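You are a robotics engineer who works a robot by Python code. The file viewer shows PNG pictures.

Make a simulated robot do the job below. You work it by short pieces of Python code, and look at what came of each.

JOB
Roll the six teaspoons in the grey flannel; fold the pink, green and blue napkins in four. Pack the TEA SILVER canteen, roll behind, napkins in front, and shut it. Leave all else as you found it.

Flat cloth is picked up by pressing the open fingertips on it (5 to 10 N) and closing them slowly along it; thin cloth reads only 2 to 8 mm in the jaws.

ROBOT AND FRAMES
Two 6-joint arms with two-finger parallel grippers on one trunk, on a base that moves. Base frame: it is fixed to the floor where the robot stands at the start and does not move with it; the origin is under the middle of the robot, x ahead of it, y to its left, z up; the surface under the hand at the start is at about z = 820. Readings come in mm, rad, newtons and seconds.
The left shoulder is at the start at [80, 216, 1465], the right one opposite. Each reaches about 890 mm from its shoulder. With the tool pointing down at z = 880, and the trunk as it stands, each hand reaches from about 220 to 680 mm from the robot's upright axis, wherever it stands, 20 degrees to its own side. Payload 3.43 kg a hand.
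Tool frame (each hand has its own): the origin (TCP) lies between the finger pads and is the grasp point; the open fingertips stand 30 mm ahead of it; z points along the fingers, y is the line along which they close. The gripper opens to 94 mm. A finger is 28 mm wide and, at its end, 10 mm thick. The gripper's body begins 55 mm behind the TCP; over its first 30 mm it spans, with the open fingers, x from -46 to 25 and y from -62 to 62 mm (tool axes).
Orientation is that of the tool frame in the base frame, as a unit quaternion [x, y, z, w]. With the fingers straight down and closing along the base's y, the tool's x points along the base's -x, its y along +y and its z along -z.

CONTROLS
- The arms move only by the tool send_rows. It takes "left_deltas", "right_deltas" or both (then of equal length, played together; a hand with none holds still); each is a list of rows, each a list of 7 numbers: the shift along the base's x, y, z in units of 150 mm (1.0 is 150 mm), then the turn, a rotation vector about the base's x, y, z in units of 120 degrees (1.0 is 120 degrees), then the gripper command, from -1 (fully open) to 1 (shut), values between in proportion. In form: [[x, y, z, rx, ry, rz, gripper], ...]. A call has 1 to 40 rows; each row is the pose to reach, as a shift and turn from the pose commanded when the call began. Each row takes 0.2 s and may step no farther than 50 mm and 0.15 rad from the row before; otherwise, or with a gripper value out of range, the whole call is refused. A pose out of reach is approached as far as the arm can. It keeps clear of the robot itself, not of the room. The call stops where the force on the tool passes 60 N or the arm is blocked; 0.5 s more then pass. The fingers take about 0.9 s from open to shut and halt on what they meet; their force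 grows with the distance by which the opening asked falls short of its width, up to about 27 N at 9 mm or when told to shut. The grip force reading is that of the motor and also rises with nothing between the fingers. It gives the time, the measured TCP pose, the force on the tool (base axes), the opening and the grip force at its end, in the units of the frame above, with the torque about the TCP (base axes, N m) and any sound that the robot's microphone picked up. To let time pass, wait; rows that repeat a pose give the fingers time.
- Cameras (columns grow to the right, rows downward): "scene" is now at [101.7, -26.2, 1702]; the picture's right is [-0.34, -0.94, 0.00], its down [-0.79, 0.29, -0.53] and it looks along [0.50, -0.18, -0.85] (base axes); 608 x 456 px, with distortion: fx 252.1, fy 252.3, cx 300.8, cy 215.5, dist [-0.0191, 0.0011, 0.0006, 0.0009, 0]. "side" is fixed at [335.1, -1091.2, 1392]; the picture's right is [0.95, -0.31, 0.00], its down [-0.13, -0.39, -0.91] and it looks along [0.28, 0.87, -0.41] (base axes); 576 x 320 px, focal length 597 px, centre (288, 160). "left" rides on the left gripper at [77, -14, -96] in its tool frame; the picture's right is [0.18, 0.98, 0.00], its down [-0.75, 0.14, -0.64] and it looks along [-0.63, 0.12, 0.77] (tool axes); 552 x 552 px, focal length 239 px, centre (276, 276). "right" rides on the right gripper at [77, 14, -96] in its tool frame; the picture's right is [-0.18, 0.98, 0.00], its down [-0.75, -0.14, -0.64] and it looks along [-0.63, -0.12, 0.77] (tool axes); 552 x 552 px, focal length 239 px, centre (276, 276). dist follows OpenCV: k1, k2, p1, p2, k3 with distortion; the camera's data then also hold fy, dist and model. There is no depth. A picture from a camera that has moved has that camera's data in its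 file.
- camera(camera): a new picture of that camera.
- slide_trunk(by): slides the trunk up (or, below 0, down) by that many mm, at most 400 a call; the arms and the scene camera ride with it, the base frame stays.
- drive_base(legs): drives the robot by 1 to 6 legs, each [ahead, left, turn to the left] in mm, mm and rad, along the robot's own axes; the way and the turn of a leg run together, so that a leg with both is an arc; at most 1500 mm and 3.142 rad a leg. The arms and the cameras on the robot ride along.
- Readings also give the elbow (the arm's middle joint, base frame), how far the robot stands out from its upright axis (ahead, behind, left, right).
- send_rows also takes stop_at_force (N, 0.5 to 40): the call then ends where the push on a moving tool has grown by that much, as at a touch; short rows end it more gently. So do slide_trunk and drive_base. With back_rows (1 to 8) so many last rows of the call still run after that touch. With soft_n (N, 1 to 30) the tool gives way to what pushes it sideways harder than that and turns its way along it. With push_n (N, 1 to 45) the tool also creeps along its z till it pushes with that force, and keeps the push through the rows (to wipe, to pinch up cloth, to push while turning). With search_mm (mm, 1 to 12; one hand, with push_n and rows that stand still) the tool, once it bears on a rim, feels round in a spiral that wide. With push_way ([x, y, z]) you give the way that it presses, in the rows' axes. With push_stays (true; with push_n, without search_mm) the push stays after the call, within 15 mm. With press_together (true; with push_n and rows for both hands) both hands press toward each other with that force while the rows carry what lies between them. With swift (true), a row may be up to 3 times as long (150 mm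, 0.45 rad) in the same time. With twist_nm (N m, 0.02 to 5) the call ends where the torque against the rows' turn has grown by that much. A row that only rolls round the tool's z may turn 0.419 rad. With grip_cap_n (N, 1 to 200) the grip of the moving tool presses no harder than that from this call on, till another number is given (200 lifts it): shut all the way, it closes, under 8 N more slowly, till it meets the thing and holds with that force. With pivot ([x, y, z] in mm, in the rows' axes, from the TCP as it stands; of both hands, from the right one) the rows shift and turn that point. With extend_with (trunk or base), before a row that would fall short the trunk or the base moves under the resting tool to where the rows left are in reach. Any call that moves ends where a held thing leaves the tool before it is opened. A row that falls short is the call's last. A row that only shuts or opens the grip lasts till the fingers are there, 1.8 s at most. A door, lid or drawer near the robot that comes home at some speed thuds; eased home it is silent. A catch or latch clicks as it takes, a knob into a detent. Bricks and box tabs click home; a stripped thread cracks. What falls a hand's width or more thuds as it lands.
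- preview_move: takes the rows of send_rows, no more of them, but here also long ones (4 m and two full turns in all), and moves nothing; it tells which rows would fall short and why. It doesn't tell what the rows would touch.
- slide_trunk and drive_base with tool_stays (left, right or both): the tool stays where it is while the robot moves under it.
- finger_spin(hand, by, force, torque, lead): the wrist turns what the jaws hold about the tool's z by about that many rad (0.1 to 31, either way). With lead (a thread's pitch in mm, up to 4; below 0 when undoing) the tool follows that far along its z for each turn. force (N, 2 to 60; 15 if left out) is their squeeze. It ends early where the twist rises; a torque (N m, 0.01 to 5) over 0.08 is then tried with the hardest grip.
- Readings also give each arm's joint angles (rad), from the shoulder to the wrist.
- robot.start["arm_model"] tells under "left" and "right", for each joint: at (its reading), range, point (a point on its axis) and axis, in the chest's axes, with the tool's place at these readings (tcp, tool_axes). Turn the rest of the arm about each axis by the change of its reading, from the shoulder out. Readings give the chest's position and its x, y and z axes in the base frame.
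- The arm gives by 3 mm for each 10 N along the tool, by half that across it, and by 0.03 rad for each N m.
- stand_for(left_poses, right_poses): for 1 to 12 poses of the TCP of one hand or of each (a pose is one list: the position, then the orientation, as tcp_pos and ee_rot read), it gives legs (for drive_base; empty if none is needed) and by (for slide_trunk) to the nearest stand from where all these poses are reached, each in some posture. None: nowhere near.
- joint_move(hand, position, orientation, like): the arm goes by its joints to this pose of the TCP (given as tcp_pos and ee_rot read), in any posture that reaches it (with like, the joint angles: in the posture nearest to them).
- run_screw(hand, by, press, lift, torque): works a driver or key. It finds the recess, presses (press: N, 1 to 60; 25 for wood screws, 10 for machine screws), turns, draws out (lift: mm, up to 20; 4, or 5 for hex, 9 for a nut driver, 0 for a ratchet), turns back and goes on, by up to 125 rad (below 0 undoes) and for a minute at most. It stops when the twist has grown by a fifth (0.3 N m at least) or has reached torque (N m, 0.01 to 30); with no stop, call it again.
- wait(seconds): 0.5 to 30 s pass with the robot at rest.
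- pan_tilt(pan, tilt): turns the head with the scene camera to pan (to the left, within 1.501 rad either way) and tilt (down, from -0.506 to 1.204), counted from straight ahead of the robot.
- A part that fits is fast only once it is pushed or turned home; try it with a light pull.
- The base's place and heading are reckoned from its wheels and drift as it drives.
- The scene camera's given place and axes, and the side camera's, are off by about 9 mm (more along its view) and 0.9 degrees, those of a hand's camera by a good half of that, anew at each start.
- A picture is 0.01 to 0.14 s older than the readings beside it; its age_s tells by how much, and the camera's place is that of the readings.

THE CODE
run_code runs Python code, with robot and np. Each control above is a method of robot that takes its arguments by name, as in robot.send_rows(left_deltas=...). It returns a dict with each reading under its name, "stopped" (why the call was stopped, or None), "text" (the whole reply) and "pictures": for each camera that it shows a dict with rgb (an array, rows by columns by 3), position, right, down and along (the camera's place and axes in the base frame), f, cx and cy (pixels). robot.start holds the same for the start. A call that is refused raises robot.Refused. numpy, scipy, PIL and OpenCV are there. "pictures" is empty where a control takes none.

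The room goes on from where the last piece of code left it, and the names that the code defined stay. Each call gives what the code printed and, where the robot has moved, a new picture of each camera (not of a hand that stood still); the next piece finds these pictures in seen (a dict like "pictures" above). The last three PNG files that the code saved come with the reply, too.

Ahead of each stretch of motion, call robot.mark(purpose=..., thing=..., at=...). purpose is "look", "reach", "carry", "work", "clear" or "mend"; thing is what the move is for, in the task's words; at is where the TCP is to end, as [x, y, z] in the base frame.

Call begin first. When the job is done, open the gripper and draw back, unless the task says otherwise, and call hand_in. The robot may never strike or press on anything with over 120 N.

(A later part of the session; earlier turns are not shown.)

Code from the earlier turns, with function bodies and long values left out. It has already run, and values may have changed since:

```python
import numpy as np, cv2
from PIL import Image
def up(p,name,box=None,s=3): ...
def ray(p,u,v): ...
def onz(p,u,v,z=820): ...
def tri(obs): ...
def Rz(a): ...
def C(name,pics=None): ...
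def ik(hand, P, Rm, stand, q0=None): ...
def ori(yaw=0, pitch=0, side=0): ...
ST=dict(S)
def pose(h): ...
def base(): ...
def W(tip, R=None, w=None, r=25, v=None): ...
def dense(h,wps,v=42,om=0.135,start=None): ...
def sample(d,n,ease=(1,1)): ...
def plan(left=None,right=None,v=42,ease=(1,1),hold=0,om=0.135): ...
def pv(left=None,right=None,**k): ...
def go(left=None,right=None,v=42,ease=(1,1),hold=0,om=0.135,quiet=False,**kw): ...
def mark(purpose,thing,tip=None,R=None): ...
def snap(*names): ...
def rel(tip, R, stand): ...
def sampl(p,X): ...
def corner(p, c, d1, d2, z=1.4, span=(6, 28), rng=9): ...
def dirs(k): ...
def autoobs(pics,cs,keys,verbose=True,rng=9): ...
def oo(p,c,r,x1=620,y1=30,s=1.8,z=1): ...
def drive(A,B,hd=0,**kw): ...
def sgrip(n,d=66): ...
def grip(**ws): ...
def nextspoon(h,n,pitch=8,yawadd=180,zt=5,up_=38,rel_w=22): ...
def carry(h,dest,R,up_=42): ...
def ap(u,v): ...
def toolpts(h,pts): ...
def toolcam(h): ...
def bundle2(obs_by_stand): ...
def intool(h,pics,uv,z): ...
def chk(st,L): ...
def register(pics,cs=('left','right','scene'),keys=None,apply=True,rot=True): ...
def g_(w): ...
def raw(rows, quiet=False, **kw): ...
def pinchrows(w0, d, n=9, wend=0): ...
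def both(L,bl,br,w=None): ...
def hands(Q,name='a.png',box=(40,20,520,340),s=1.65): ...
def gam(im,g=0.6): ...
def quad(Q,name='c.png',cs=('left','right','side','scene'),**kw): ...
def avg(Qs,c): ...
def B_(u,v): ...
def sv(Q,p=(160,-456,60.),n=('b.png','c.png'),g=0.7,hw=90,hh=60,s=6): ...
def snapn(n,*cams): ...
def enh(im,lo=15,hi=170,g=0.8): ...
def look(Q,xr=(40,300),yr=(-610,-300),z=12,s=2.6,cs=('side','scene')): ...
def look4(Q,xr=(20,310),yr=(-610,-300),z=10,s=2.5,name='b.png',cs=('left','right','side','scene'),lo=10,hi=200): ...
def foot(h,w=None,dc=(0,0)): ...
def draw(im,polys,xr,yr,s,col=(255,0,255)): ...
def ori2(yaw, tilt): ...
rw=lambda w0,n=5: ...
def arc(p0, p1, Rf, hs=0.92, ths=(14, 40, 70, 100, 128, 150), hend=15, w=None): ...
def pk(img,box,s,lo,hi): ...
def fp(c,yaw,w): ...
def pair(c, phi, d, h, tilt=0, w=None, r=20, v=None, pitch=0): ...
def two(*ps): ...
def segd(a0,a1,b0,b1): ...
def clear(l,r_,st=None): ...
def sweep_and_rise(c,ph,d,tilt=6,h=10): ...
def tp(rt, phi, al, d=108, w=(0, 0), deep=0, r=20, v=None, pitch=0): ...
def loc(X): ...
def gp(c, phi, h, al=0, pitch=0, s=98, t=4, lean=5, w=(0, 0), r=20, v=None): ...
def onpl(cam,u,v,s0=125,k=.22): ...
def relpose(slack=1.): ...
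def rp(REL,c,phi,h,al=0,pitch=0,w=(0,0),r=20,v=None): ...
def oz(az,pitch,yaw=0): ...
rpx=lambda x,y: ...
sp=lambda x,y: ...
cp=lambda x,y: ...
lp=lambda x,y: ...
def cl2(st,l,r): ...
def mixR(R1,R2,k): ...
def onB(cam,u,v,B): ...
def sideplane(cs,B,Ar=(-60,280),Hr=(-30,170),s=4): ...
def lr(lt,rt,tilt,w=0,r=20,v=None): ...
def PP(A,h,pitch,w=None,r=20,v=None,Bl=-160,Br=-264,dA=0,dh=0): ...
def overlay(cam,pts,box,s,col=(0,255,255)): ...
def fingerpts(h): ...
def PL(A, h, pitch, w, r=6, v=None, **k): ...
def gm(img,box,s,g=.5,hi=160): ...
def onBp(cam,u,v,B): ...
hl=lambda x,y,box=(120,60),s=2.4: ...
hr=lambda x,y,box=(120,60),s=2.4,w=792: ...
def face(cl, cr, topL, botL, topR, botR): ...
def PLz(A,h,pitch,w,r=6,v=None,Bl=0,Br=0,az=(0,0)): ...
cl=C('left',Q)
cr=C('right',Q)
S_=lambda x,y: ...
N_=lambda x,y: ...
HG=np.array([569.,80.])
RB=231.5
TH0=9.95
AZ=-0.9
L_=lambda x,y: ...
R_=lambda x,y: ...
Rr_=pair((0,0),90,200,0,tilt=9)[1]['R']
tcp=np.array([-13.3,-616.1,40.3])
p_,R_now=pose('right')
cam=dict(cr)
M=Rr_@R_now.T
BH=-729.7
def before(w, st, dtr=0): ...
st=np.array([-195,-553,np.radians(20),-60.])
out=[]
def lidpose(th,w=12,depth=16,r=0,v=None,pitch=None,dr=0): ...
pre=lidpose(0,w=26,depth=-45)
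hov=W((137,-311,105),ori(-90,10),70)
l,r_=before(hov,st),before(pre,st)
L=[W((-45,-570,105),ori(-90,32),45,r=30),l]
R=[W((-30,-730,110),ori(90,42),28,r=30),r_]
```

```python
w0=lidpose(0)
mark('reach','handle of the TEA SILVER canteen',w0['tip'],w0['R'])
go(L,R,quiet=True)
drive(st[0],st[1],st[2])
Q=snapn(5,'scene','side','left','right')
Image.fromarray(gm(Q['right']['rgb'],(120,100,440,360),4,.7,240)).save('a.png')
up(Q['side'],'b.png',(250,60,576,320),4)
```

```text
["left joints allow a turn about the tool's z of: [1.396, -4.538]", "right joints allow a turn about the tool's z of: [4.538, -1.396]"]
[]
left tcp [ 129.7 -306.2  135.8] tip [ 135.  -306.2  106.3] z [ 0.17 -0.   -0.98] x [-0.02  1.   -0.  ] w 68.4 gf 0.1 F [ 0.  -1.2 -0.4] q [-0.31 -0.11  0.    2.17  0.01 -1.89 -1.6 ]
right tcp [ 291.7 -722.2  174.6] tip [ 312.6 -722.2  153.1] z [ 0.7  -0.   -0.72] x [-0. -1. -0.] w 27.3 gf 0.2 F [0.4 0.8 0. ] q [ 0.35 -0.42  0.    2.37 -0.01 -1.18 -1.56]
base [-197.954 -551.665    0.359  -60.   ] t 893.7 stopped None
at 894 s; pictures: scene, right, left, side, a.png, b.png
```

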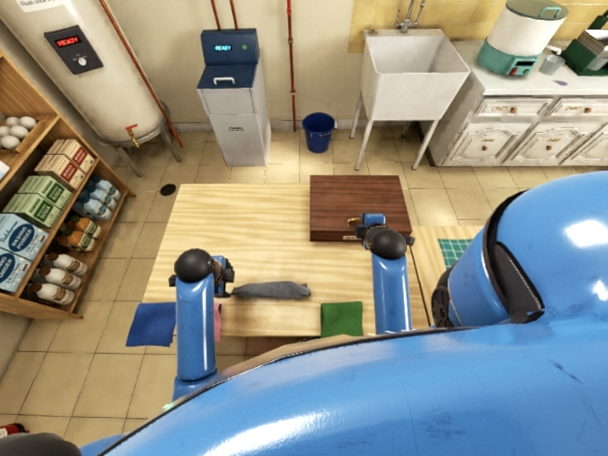

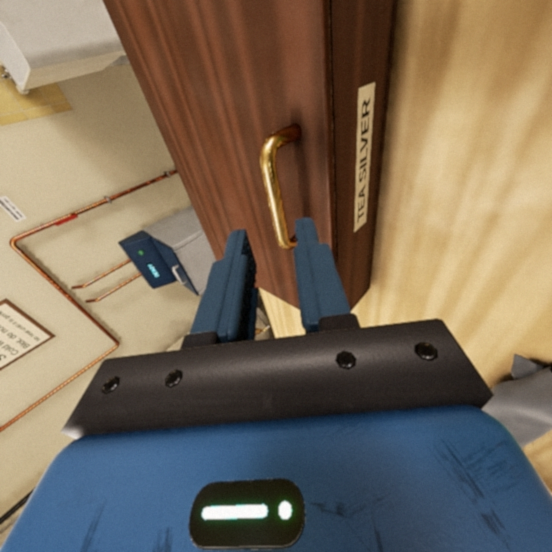

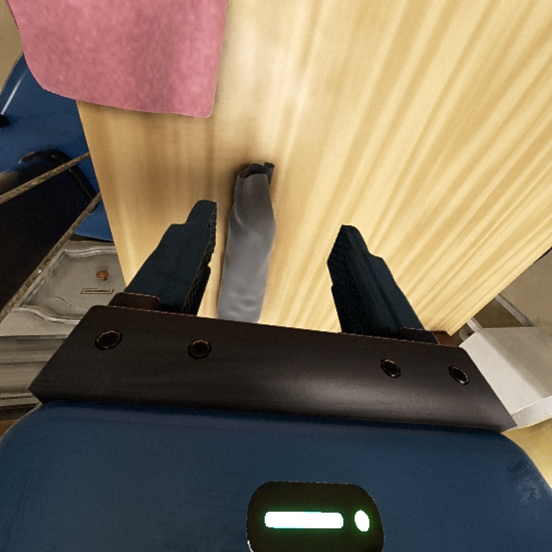

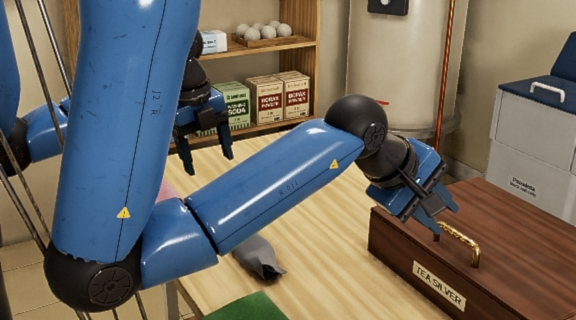

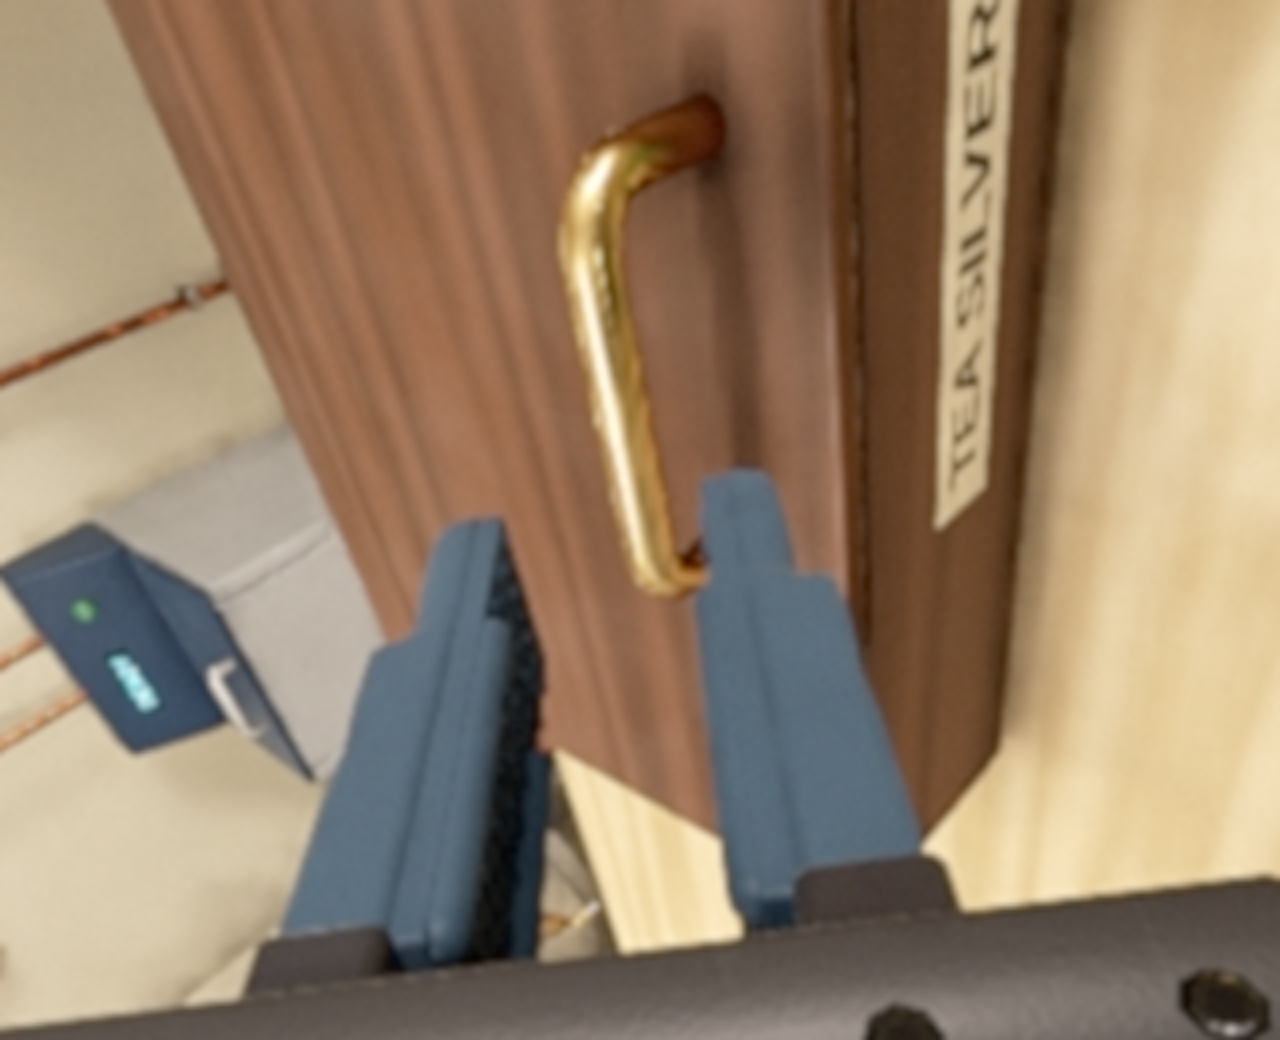

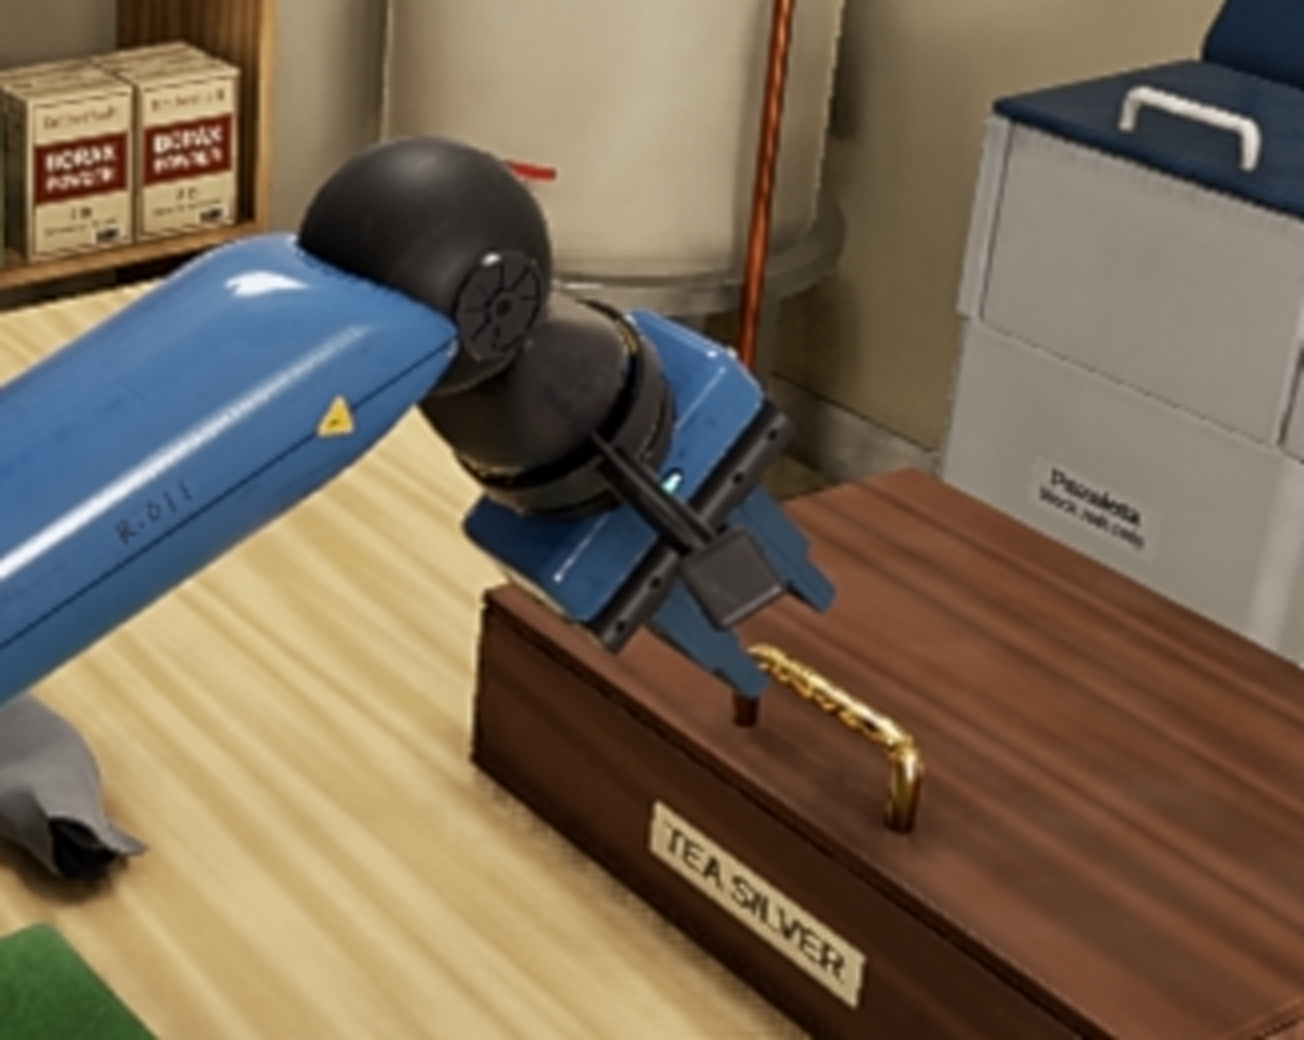

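```python
cr=C('right',Q)
pts=[(341+0.016*(B+729.7),B,120) for B in range(-760,-695,10)]+[(340.4,-769.6,h) for h in(87,100,110)]+[(341.6,-689.6,h) for h in(87,100,110)]+[(321.5+0.011*(B+557),B,h) for B in range(-860,-556,30) for h in(87,78,1)]+[(321.5,-557.4,1),(321.5,-557.4,87),(571,-561.6,87)]
Image.fromarray(overlay(cr,pts,(150,80,430,340),4.5)).save('a.png')
print(onz(cr,120+700/4,100+122/4,87).round(1), ST['right_elbow'])
```

```text
[ 343.7 -768.7   87. ] [325.0, -563.0, 1058.0]
at 894 s; pictures: a.png
```

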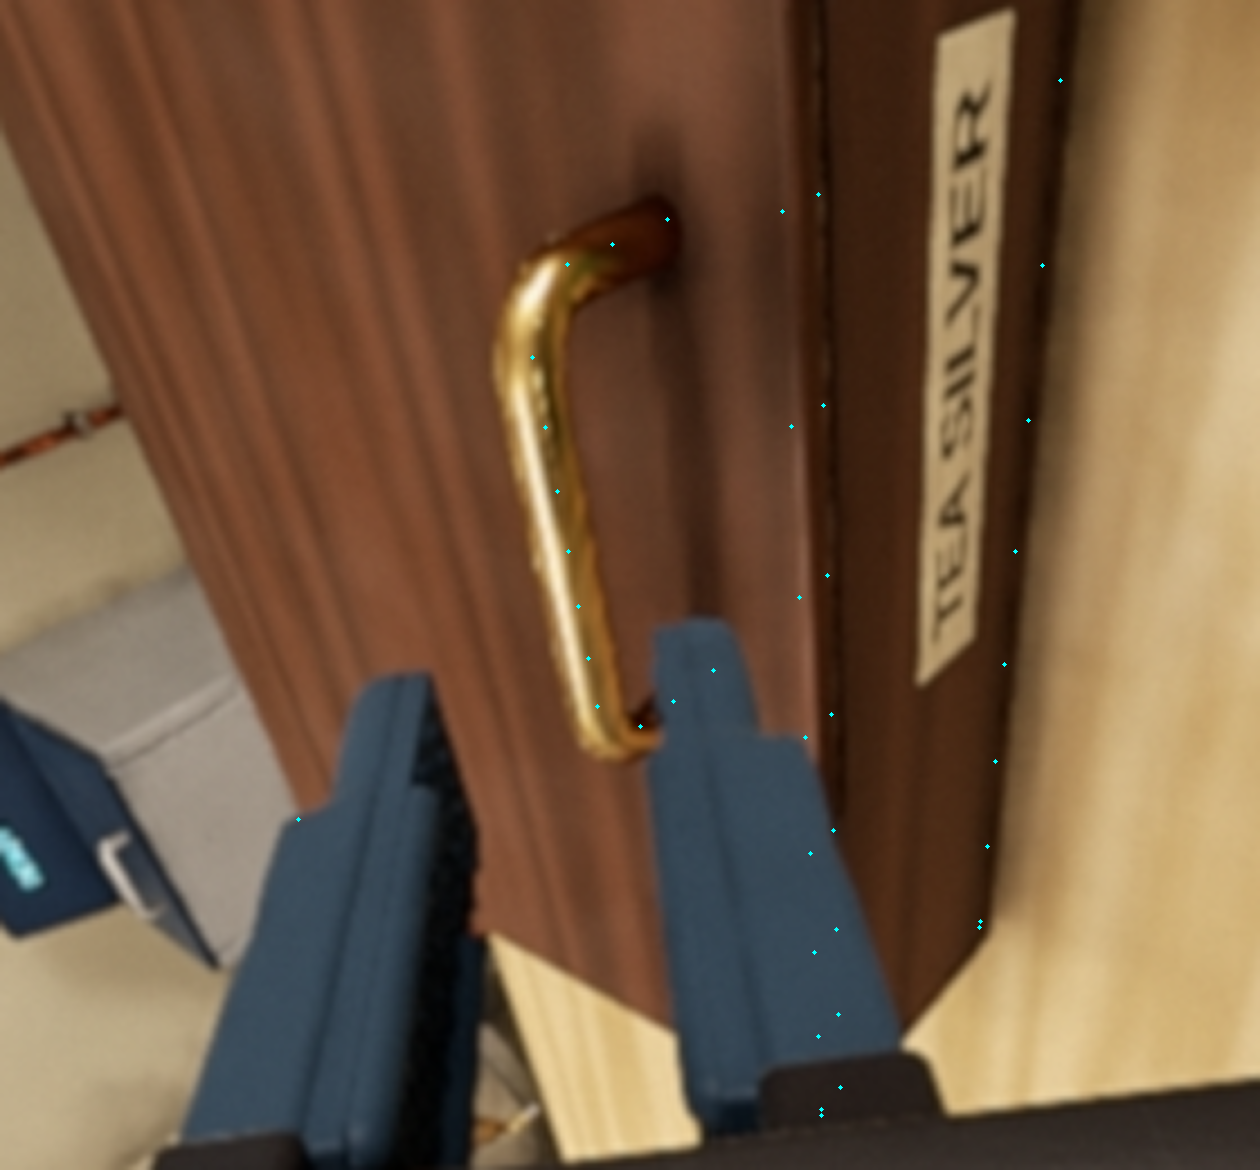

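```python
R=[lidpose(0,w=24,depth=-12,r=8),lidpose(0,w=20,depth=16,v=12)]
go(None,R,v=18)
mark('work','open the TEA SILVER canteen',lidpose(100)['tip'],lidpose(100)['R'])
grip(right=14)
go(None,[lidpose(2.5,w=14),lidpose(5,w=14)],v=6,stop_at_force=14)
Q=snapn(3,'side','right')
Image.fromarray(gm(Q['right']['rgb'],(150,100,430,360),3.5,.7,240)).save('a.png')
up(Q['side'],'b.png',(330,120,576,320),4)
```

```text
["right joints allow a turn about the tool's z of: [4.538, -1.396]"]
right tcp [ 332.2 -729.1  129.8] tip [ 353.  -729.5  108.2] z [ 0.69 -0.01 -0.72] x [-0.02 -1.    0.  ] w 20.3 gf 0.0 F [ 0.6  1.3 -0.8] q [ 0.37 -0.32  0.    2.16 -0.   -1.07 -1.57]
base [-197.738 -551.61     0.359  -60.   ] t 895.4 stopped None
['left_mean force: [-0.15, -1.31, 0.06]', 'right_mean force: [0.31, 1.38, -0.88]']
right tcp [ 332.2 -729.1  129.5] tip [ 353.  -729.5  107.9] z [ 0.69 -0.01 -0.72] x [-0.02 -1.    0.  ] w 14.3 gf 0.0 F [ 0.6  1.3 -0.9] q [ 0.37 -0.32  0.    2.16 -0.   -1.07 -1.57]
base [-197.738 -551.61     0.359  -60.   ] t 896.1 stopped None
["right joints allow a turn about the tool's z of: [4.538, -1.396]"]
right tcp [ 335.2 -729.3  150. ] tip [ 356.  -729.5  128.3] z [ 0.69 -0.01 -0.72] x [-0.01 -1.   -0.  ] w 14.6 gf 1.0 F [-0.4  0.4 -2.3] q [ 0.38 -0.3   0.    2.21  0.   -1.14 -1.57]
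base [-197.738 -551.61     0.359  -60.   ] t 897.5 stopped None
at 898 s; pictures: scene, right, side, a.png, b.png
```

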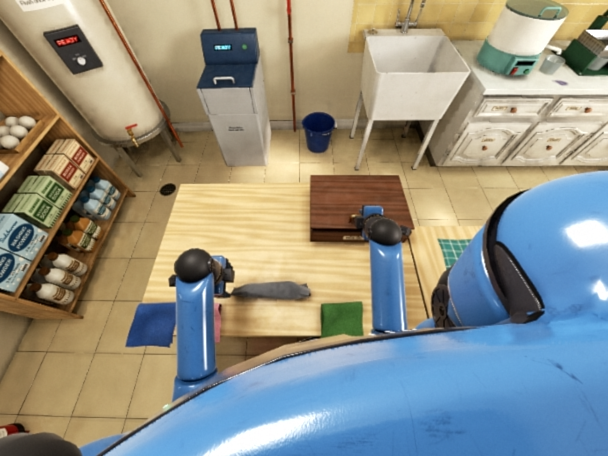

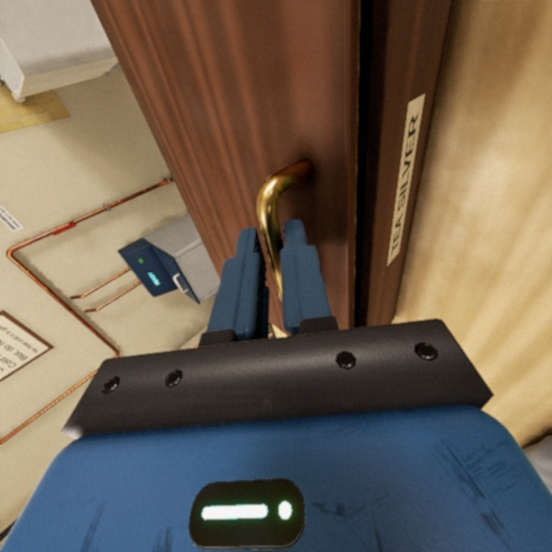

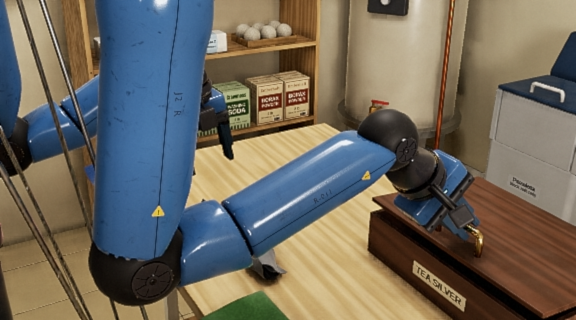

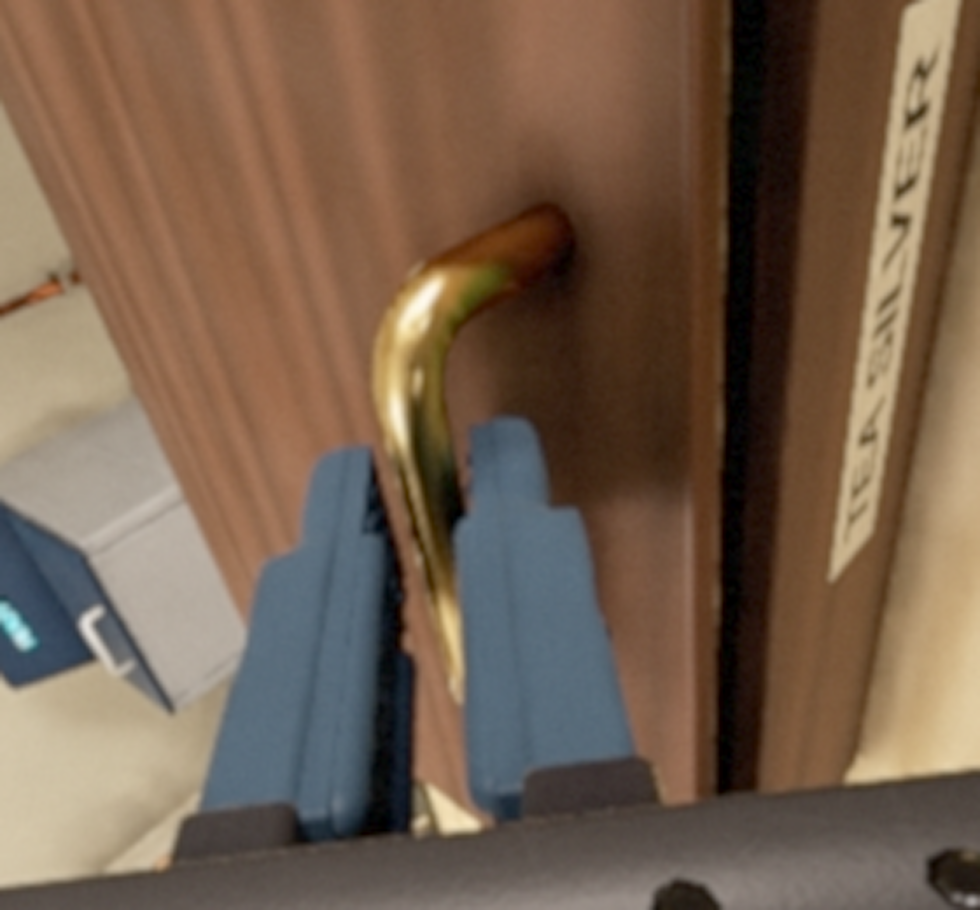

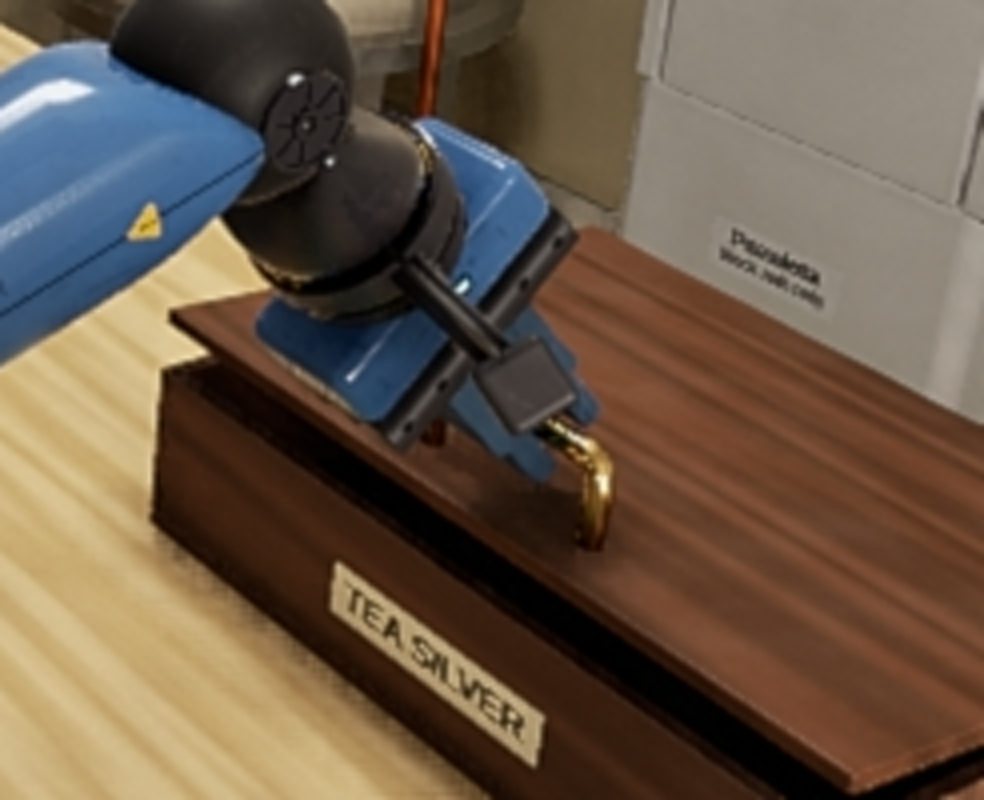

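```python
R=[lidpose(t,w=14) for t in np.arange(10,61,5)]
r=pv(None,R,v=24)
if 'every row' in r['text']:
    go(None,R,v=24)
Q=snapn(3,'side','right','scene')
Image.fromarray(gm(Q['right']['rgb'],(150,100,430,360),3.5,.7,240)).save('a.png')
up(Q['side'],'b.png',(300,0,576,320),3.5)
```

```text
11 rows: every row is in reach
["right joints allow a turn about the tool's z of: [4.538, -1.396]"]
right tcp [ 481.5 -732.   308.9] tip [ 499.4 -732.3  284.8] z [ 0.6  -0.01 -0.8 ] x [-0.01 -1.    0.01] w 14.3 gf 0.2 F [-0.1 -0.8  0.7] q [ 0.38  0.37  0.    2.04 -0.   -1.78 -1.58]
base [-197.738 -551.61     0.359  -60.   ] t 900.5 stopped None
at 901 s; pictures: scene, right, side, a.png, b.png
```

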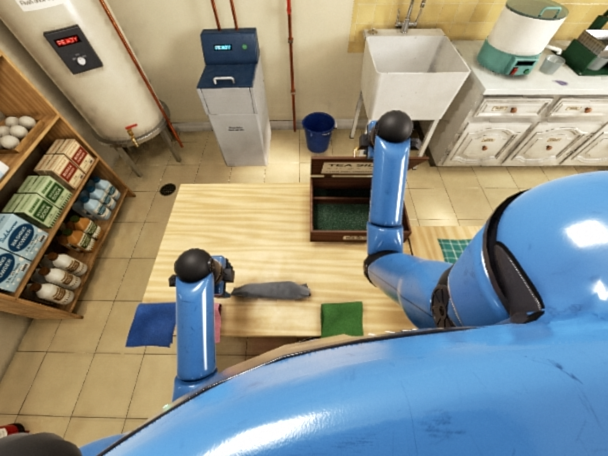

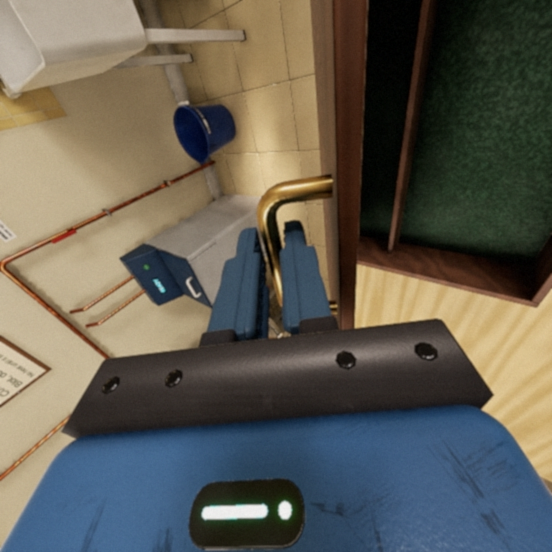

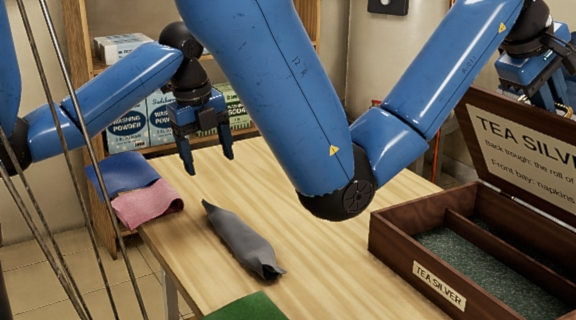

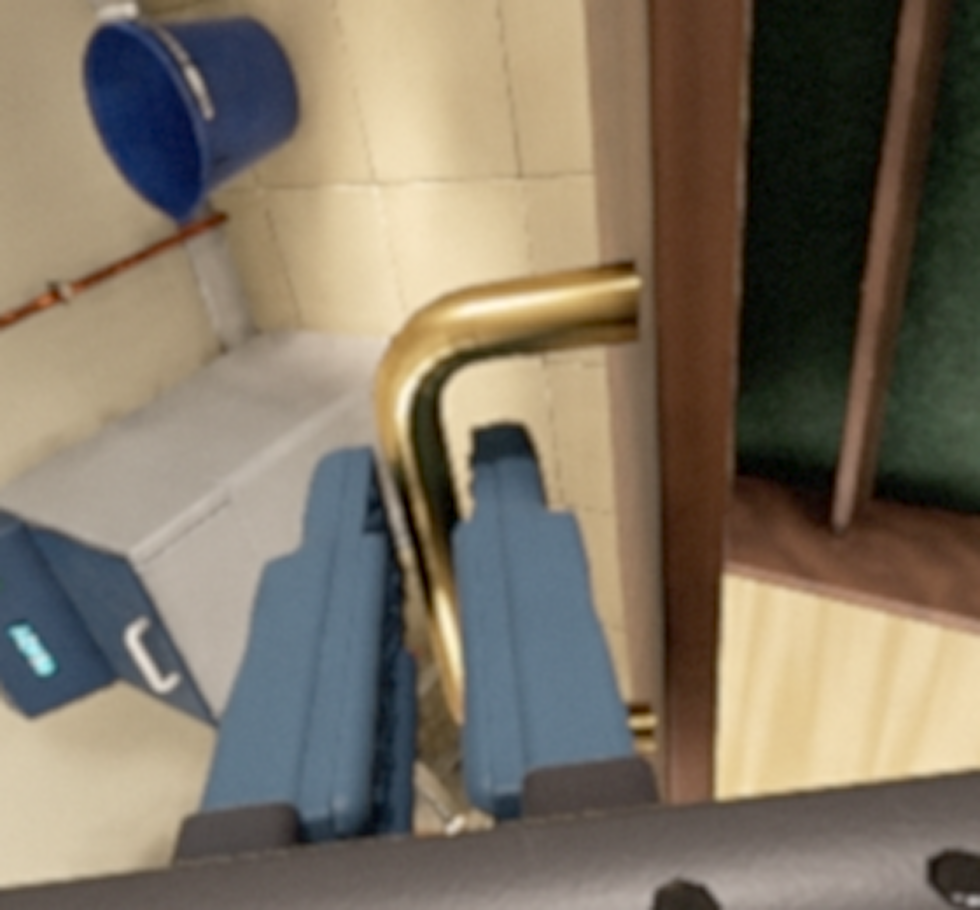

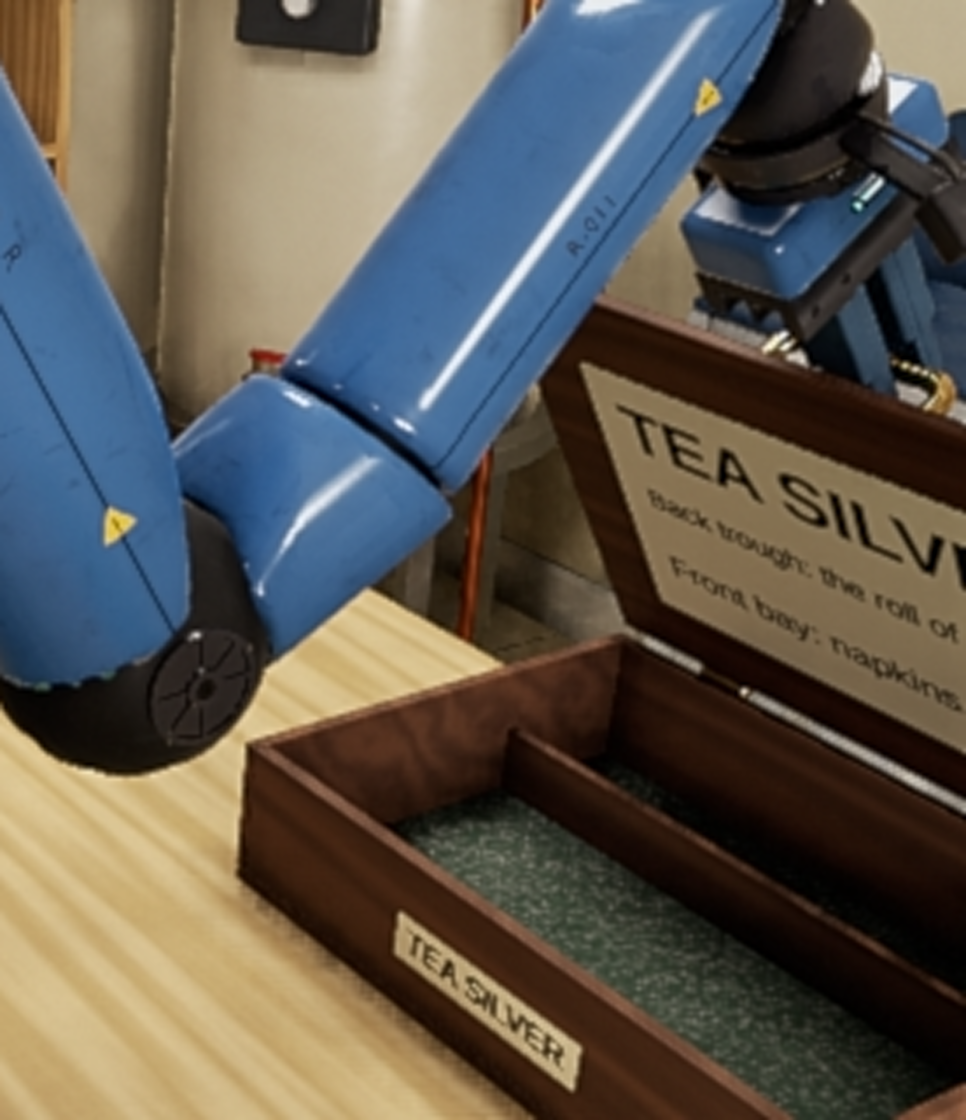

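```python
cr=C('right',Q);p_,R_=pose('right')
def ontool(cam,u,v,x):
    o=R_.T@(cam['position']-p_);d_=R_.T@ray(cam,u,v);return (o+d_*(x-o[0])/d_[0]).round(1)
f=lambda x,y:(150+x/3.5,100+y/3.5)
for nm,pt in dict(tip=(528,428),step=(575,513),mid=(595,610),mid2=(603,640),base=(634,755),inner=(455,530),innerb=(466,785)).items():print(nm,ontool(cr,*f(*pt),13))
print('bar',ontool(cr,*f(415,440),22),ontool(cr,*f(430,550),0))
# lid edge line (parallel to tool x): plane through camera; print y,z for several x
for pt in[(653,100),(657,400),(662,780)]:print([ontool(cr,*f(*pt),x) for x in(50,30,10,-10)])
print('foot',ontool(cr,*f(637,303),40))
```

```text
tip [13.  17.3 27.4]
step [13.  21.4  1.2]
mid [ 13.   21.1 -19.6]
mid2 [ 13.   21.2 -25. ]
base [ 13.   21.5 -42. ]
inner [13.   4.6  1.8]
innerb [ 13.    4.6 -43.1]
bar [22.   0.6 13. ] [ 0.  -1.5 16.3]
[array([50. , 44.3, 57.1]), array([ 30. ,  64.9, 160.8]), array([ 10. ,  85.4, 264.4]), array([-10., 106., 368.])]
[array([ 50. ,  24.8, -40.3]), array([30. , 32.2, -2.8]), array([10. , 39.5, 34.8]), array([-10. ,  46.9,  72.4])]
[array([ 50. ,  18.2, -73.5]), array([ 30. ,  21.1, -58.3]), array([ 10. ,  23.9, -43.2]), array([-10. ,  26.8, -28. ])]
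foot [40.  31.2  2.7]
at 901 s; pictures: none, as the robot has not moved
```

```python
R=[lidpose(t,w=14,depth=15) for t in np.arange(65,91,5)]
r=pv(None,R,v=22)
if 'every row' in r['text']:
    go(None,R,v=22)
    R=[lidpose(t,w=14,depth=d_) for t,d_ in[(93,15),(96,14.5),(99,14),(102,13),(104.5,12)]]
    r=pv(None,R,v=5)
    if 'every row' in r['text'] and abs(np.array(ST['right_wrist_force'])).max()<7:
        go(None,R,v=5,stop_at_force=6)
Q=snapn(3,'side','right','scene')
Image.fromarray(gm(Q['right']['rgb'],(150,100,430,360),3.5,.7,240)).save('a.png')
up(Q['scene'],'b.png',(280,100,460,260),6)
```

```text
8 rows: every row is in reach
["right joints allow a turn about the tool's z of: [4.538, -1.396]"]
right tcp [ 603.9 -734.   322.6] tip [ 613.8 -734.1  294.3] z [ 0.33 -0.   -0.94] x [-0.02 -1.   -0.  ] w 14.3 gf 0.2 F [ 1.  -0.1 -0.1] q [ 0.38  0.85  0.    1.3   0.   -1.82 -1.56]
base [-197.738 -551.61     0.359  -60.   ] t 902.6 stopped None
14 rows: every row is in reach
STOPPED stopped in row 14 (right hand): the force on the tool changed by as much as was asked; the commanded pose now lies on the row's line, as far along as the tool got
["right joints allow a turn about the tool's z of: [4.538, -1.396]", "stopped in row 14 (right hand): the force on the tool changed by as much as was asked; the commanded pose now lies on the row's line, as far along as the tool got"]
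right tcp [ 659.2 -734.9  308.7] tip [ 663.2 -734.9  279. ] z [ 0.13  0.   -0.99] x [-0.02 -1.   -0.  ] w 14.8 gf 1.8 F [-4.5  1.2 -2.2] q [ 0.38  1.29  0.    0.37  0.   -1.53 -1.57]
base [-197.738 -551.61     0.359  -60.   ] t 906.0 stopped stopped in row 14 (right hand): the force on the tool changed by as much as was asked; the commanded pose now lies on the row's line, as far along as the tool got
at 906 s; pictures: scene, right, side, a.png, b.png
```

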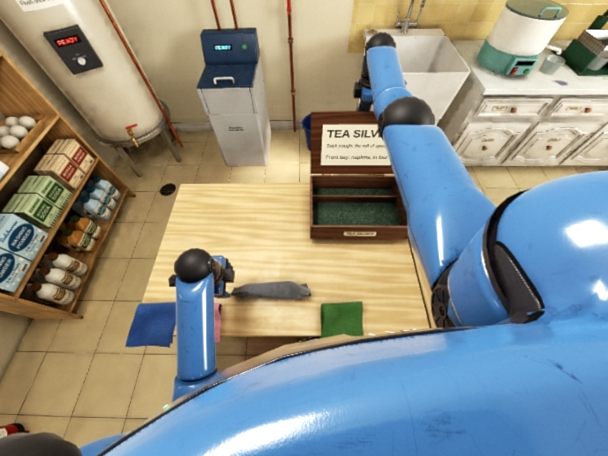

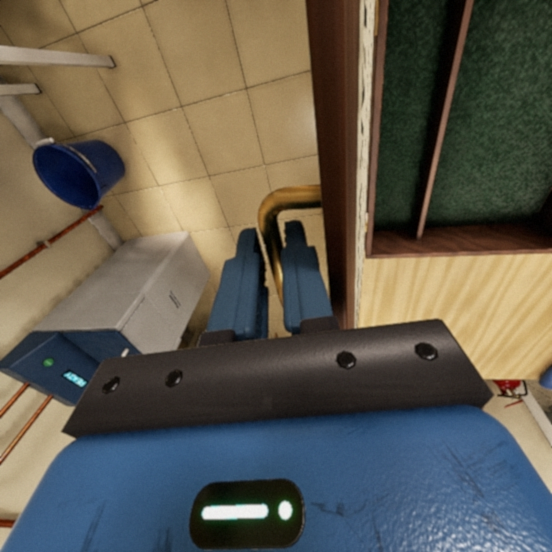

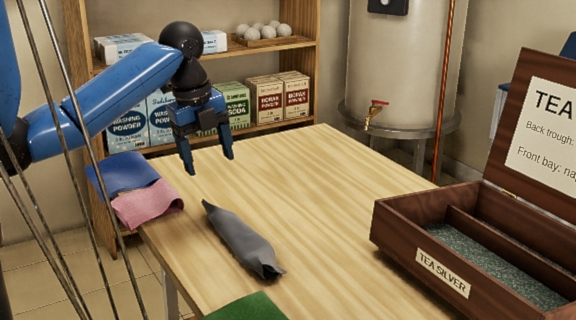

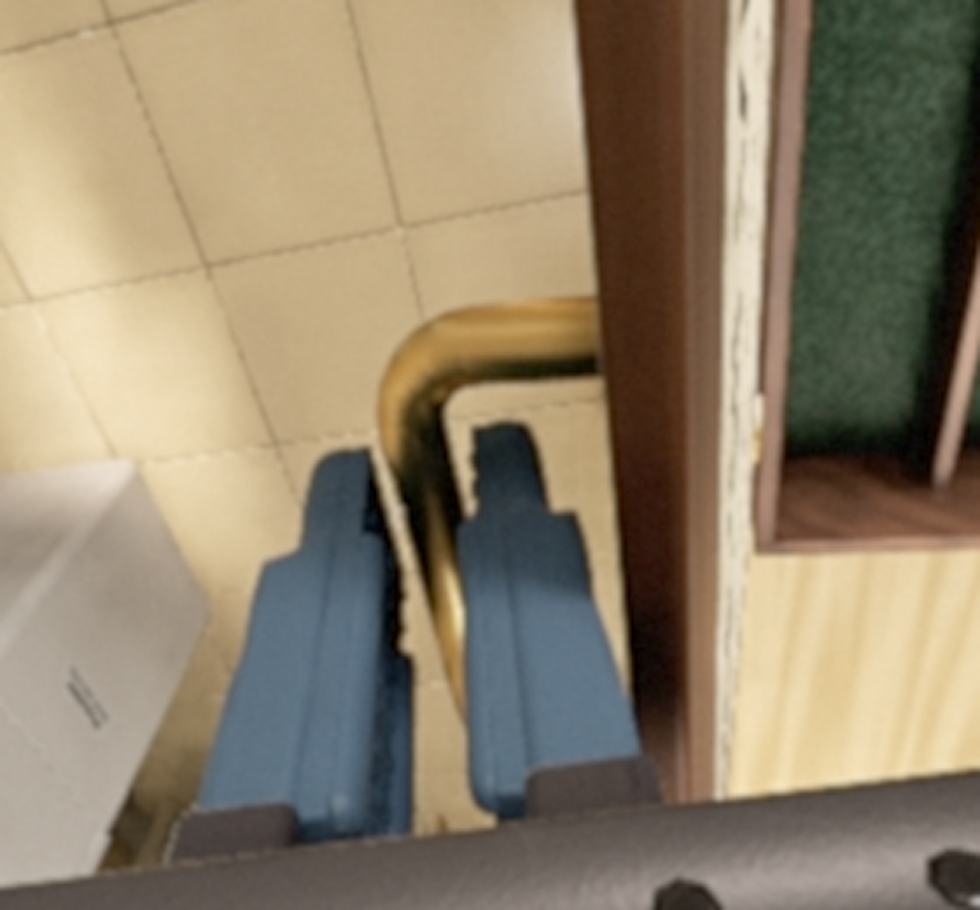

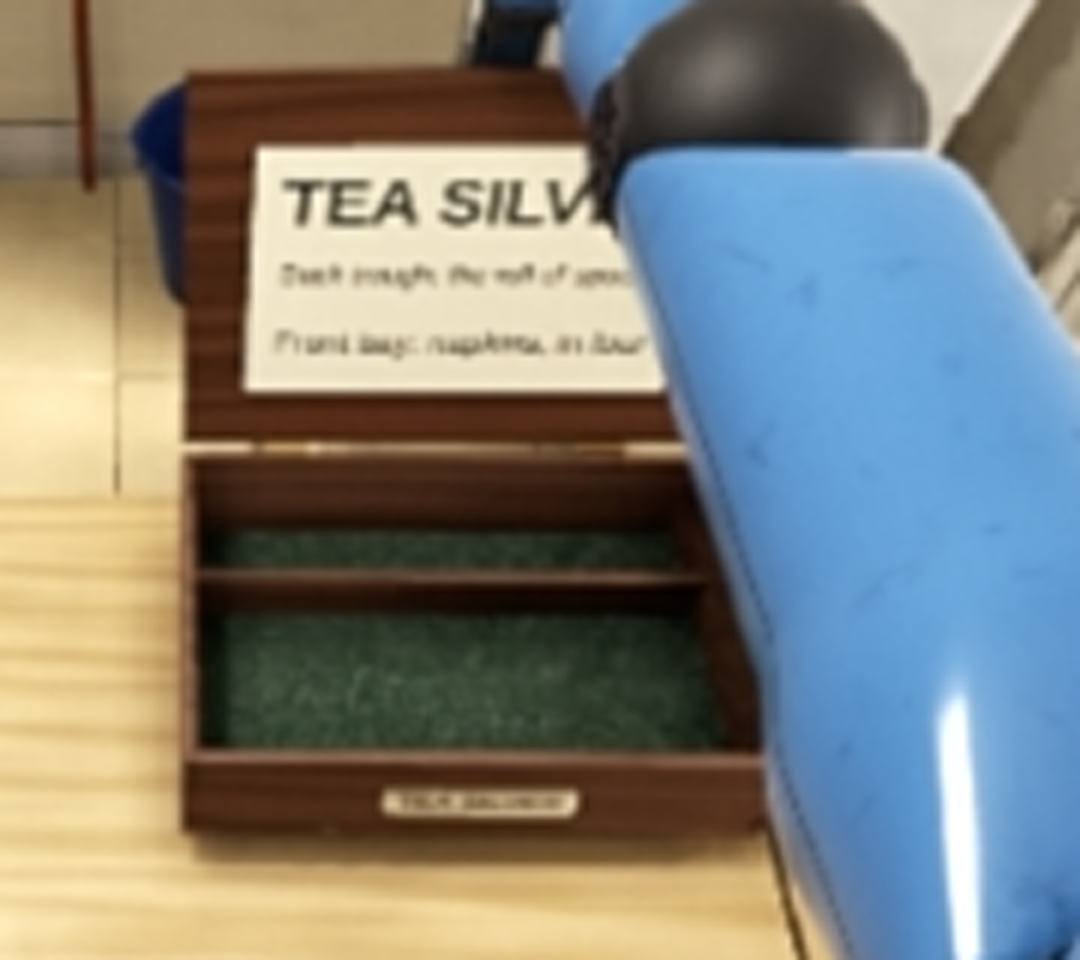

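```python
mark('mend','TEA SILVER canteen',lidpose(98.5)['tip'],lidpose(98.5)['R'])
R=[lidpose(t,w=14,depth=d_) for t,d_ in[(102,13),(100,14),(98.5,14)]]
go(None,R,v=5)
Q=snapn(3,'side','right','scene')
Image.fromarray(gm(Q['right']['rgb'],(150,100,430,360),3.5,.7,240)).save('a.png')
cs=C('side',Q)
Image.fromarray(overlay(cs,[(322.1,-557.4,2.3),(322.7,-557,77.9),(571,-561.6,78)]+[(322+0.011*(B+557),B,2) for B in range(-800,-557,30)],(340,20,576,320),3.5)).save('b.png')
```

```text
["right joints allow a turn about the tool's z of: [4.538, -1.396]"]
right tcp [ 638.8 -734.6  315.6] tip [ 645.1 -734.7  286.3] z [ 0.21 -0.   -0.98] x [-0.01 -1.    0.  ] w 14.8 gf 1.8 F [-2.5  1.7 -2.4] q [ 0.38  1.05  0.    0.89 -0.   -1.73 -1.58]
base [-197.738 -551.61     0.359  -60.   ] t 907.5 stopped None
at 908 s; pictures: scene, right, side, a.png, b.png
```

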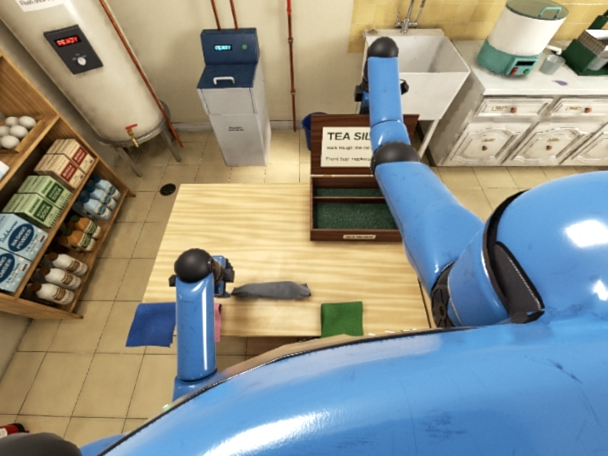

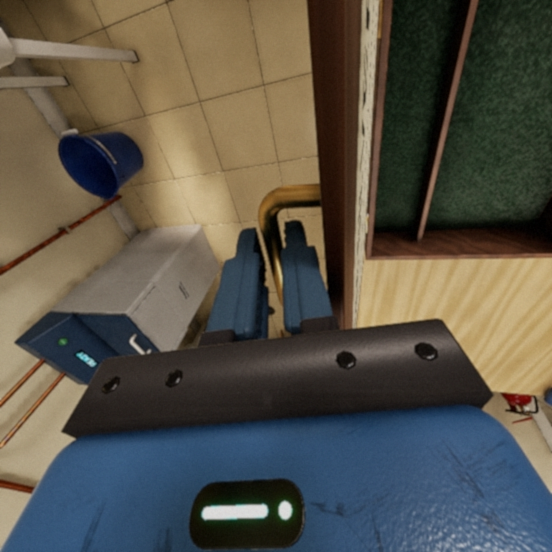

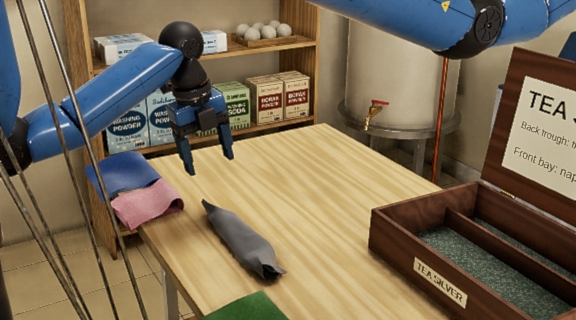

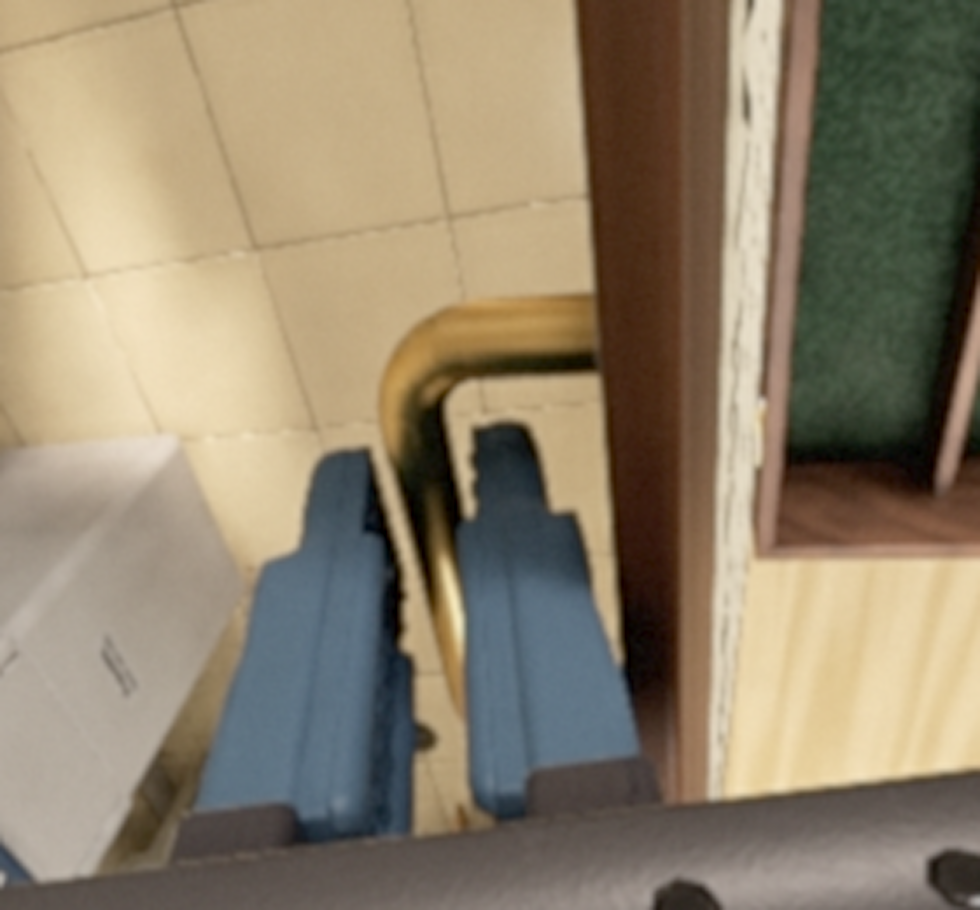

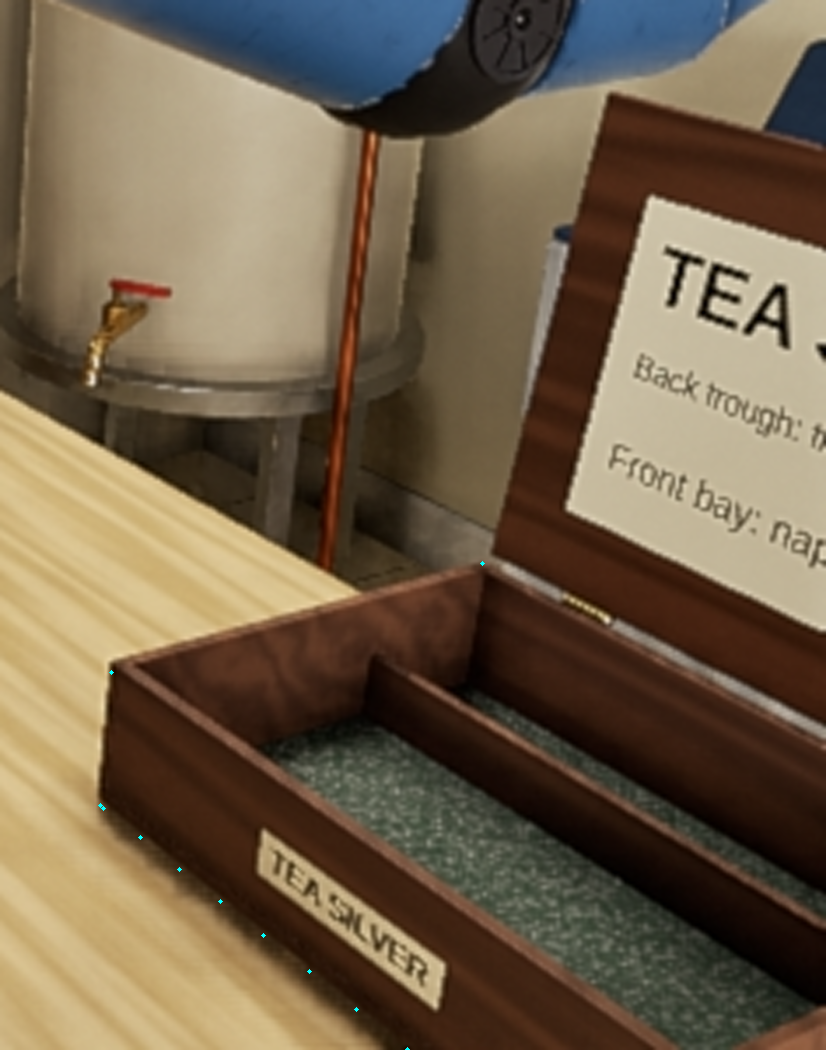

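```python
go(None,[lidpose(96.6,w=14,depth=14)],v=3)
Q=snapn(3,'side','right','scene')
Image.fromarray(gm(Q['right']['rgb'],(150,100,430,360),3.5,.7,240)).save('a.png')
cs=C('side',Q)
Image.fromarray(overlay(cs,[(322.1,-557.4,2.3),(322.7,-557,77.9),(571,-561.6,78)]+[(322+0.011*(B+557),B,2) for B in range(-800,-557,30)],(340,20,576,320),3.5)).save('b.png')
```

```text
["right joints allow a turn about the tool's z of: [4.538, -1.396]"]
right tcp [ 632.1 -734.2  317.3] tip [ 639.1 -734.4  288.1] z [ 0.23 -0.01 -0.97] x [-0.01 -1.    0.  ] w 15.1 gf 1.9 F [-1.3  0.7 -3.1] q [ 0.38  1.    0.    0.99 -0.   -1.76 -1.57]
base [-197.738 -551.61     0.359  -60.   ] t 908.7 stopped None
at 909 s; pictures: scene, right, side, a.png, b.png
```

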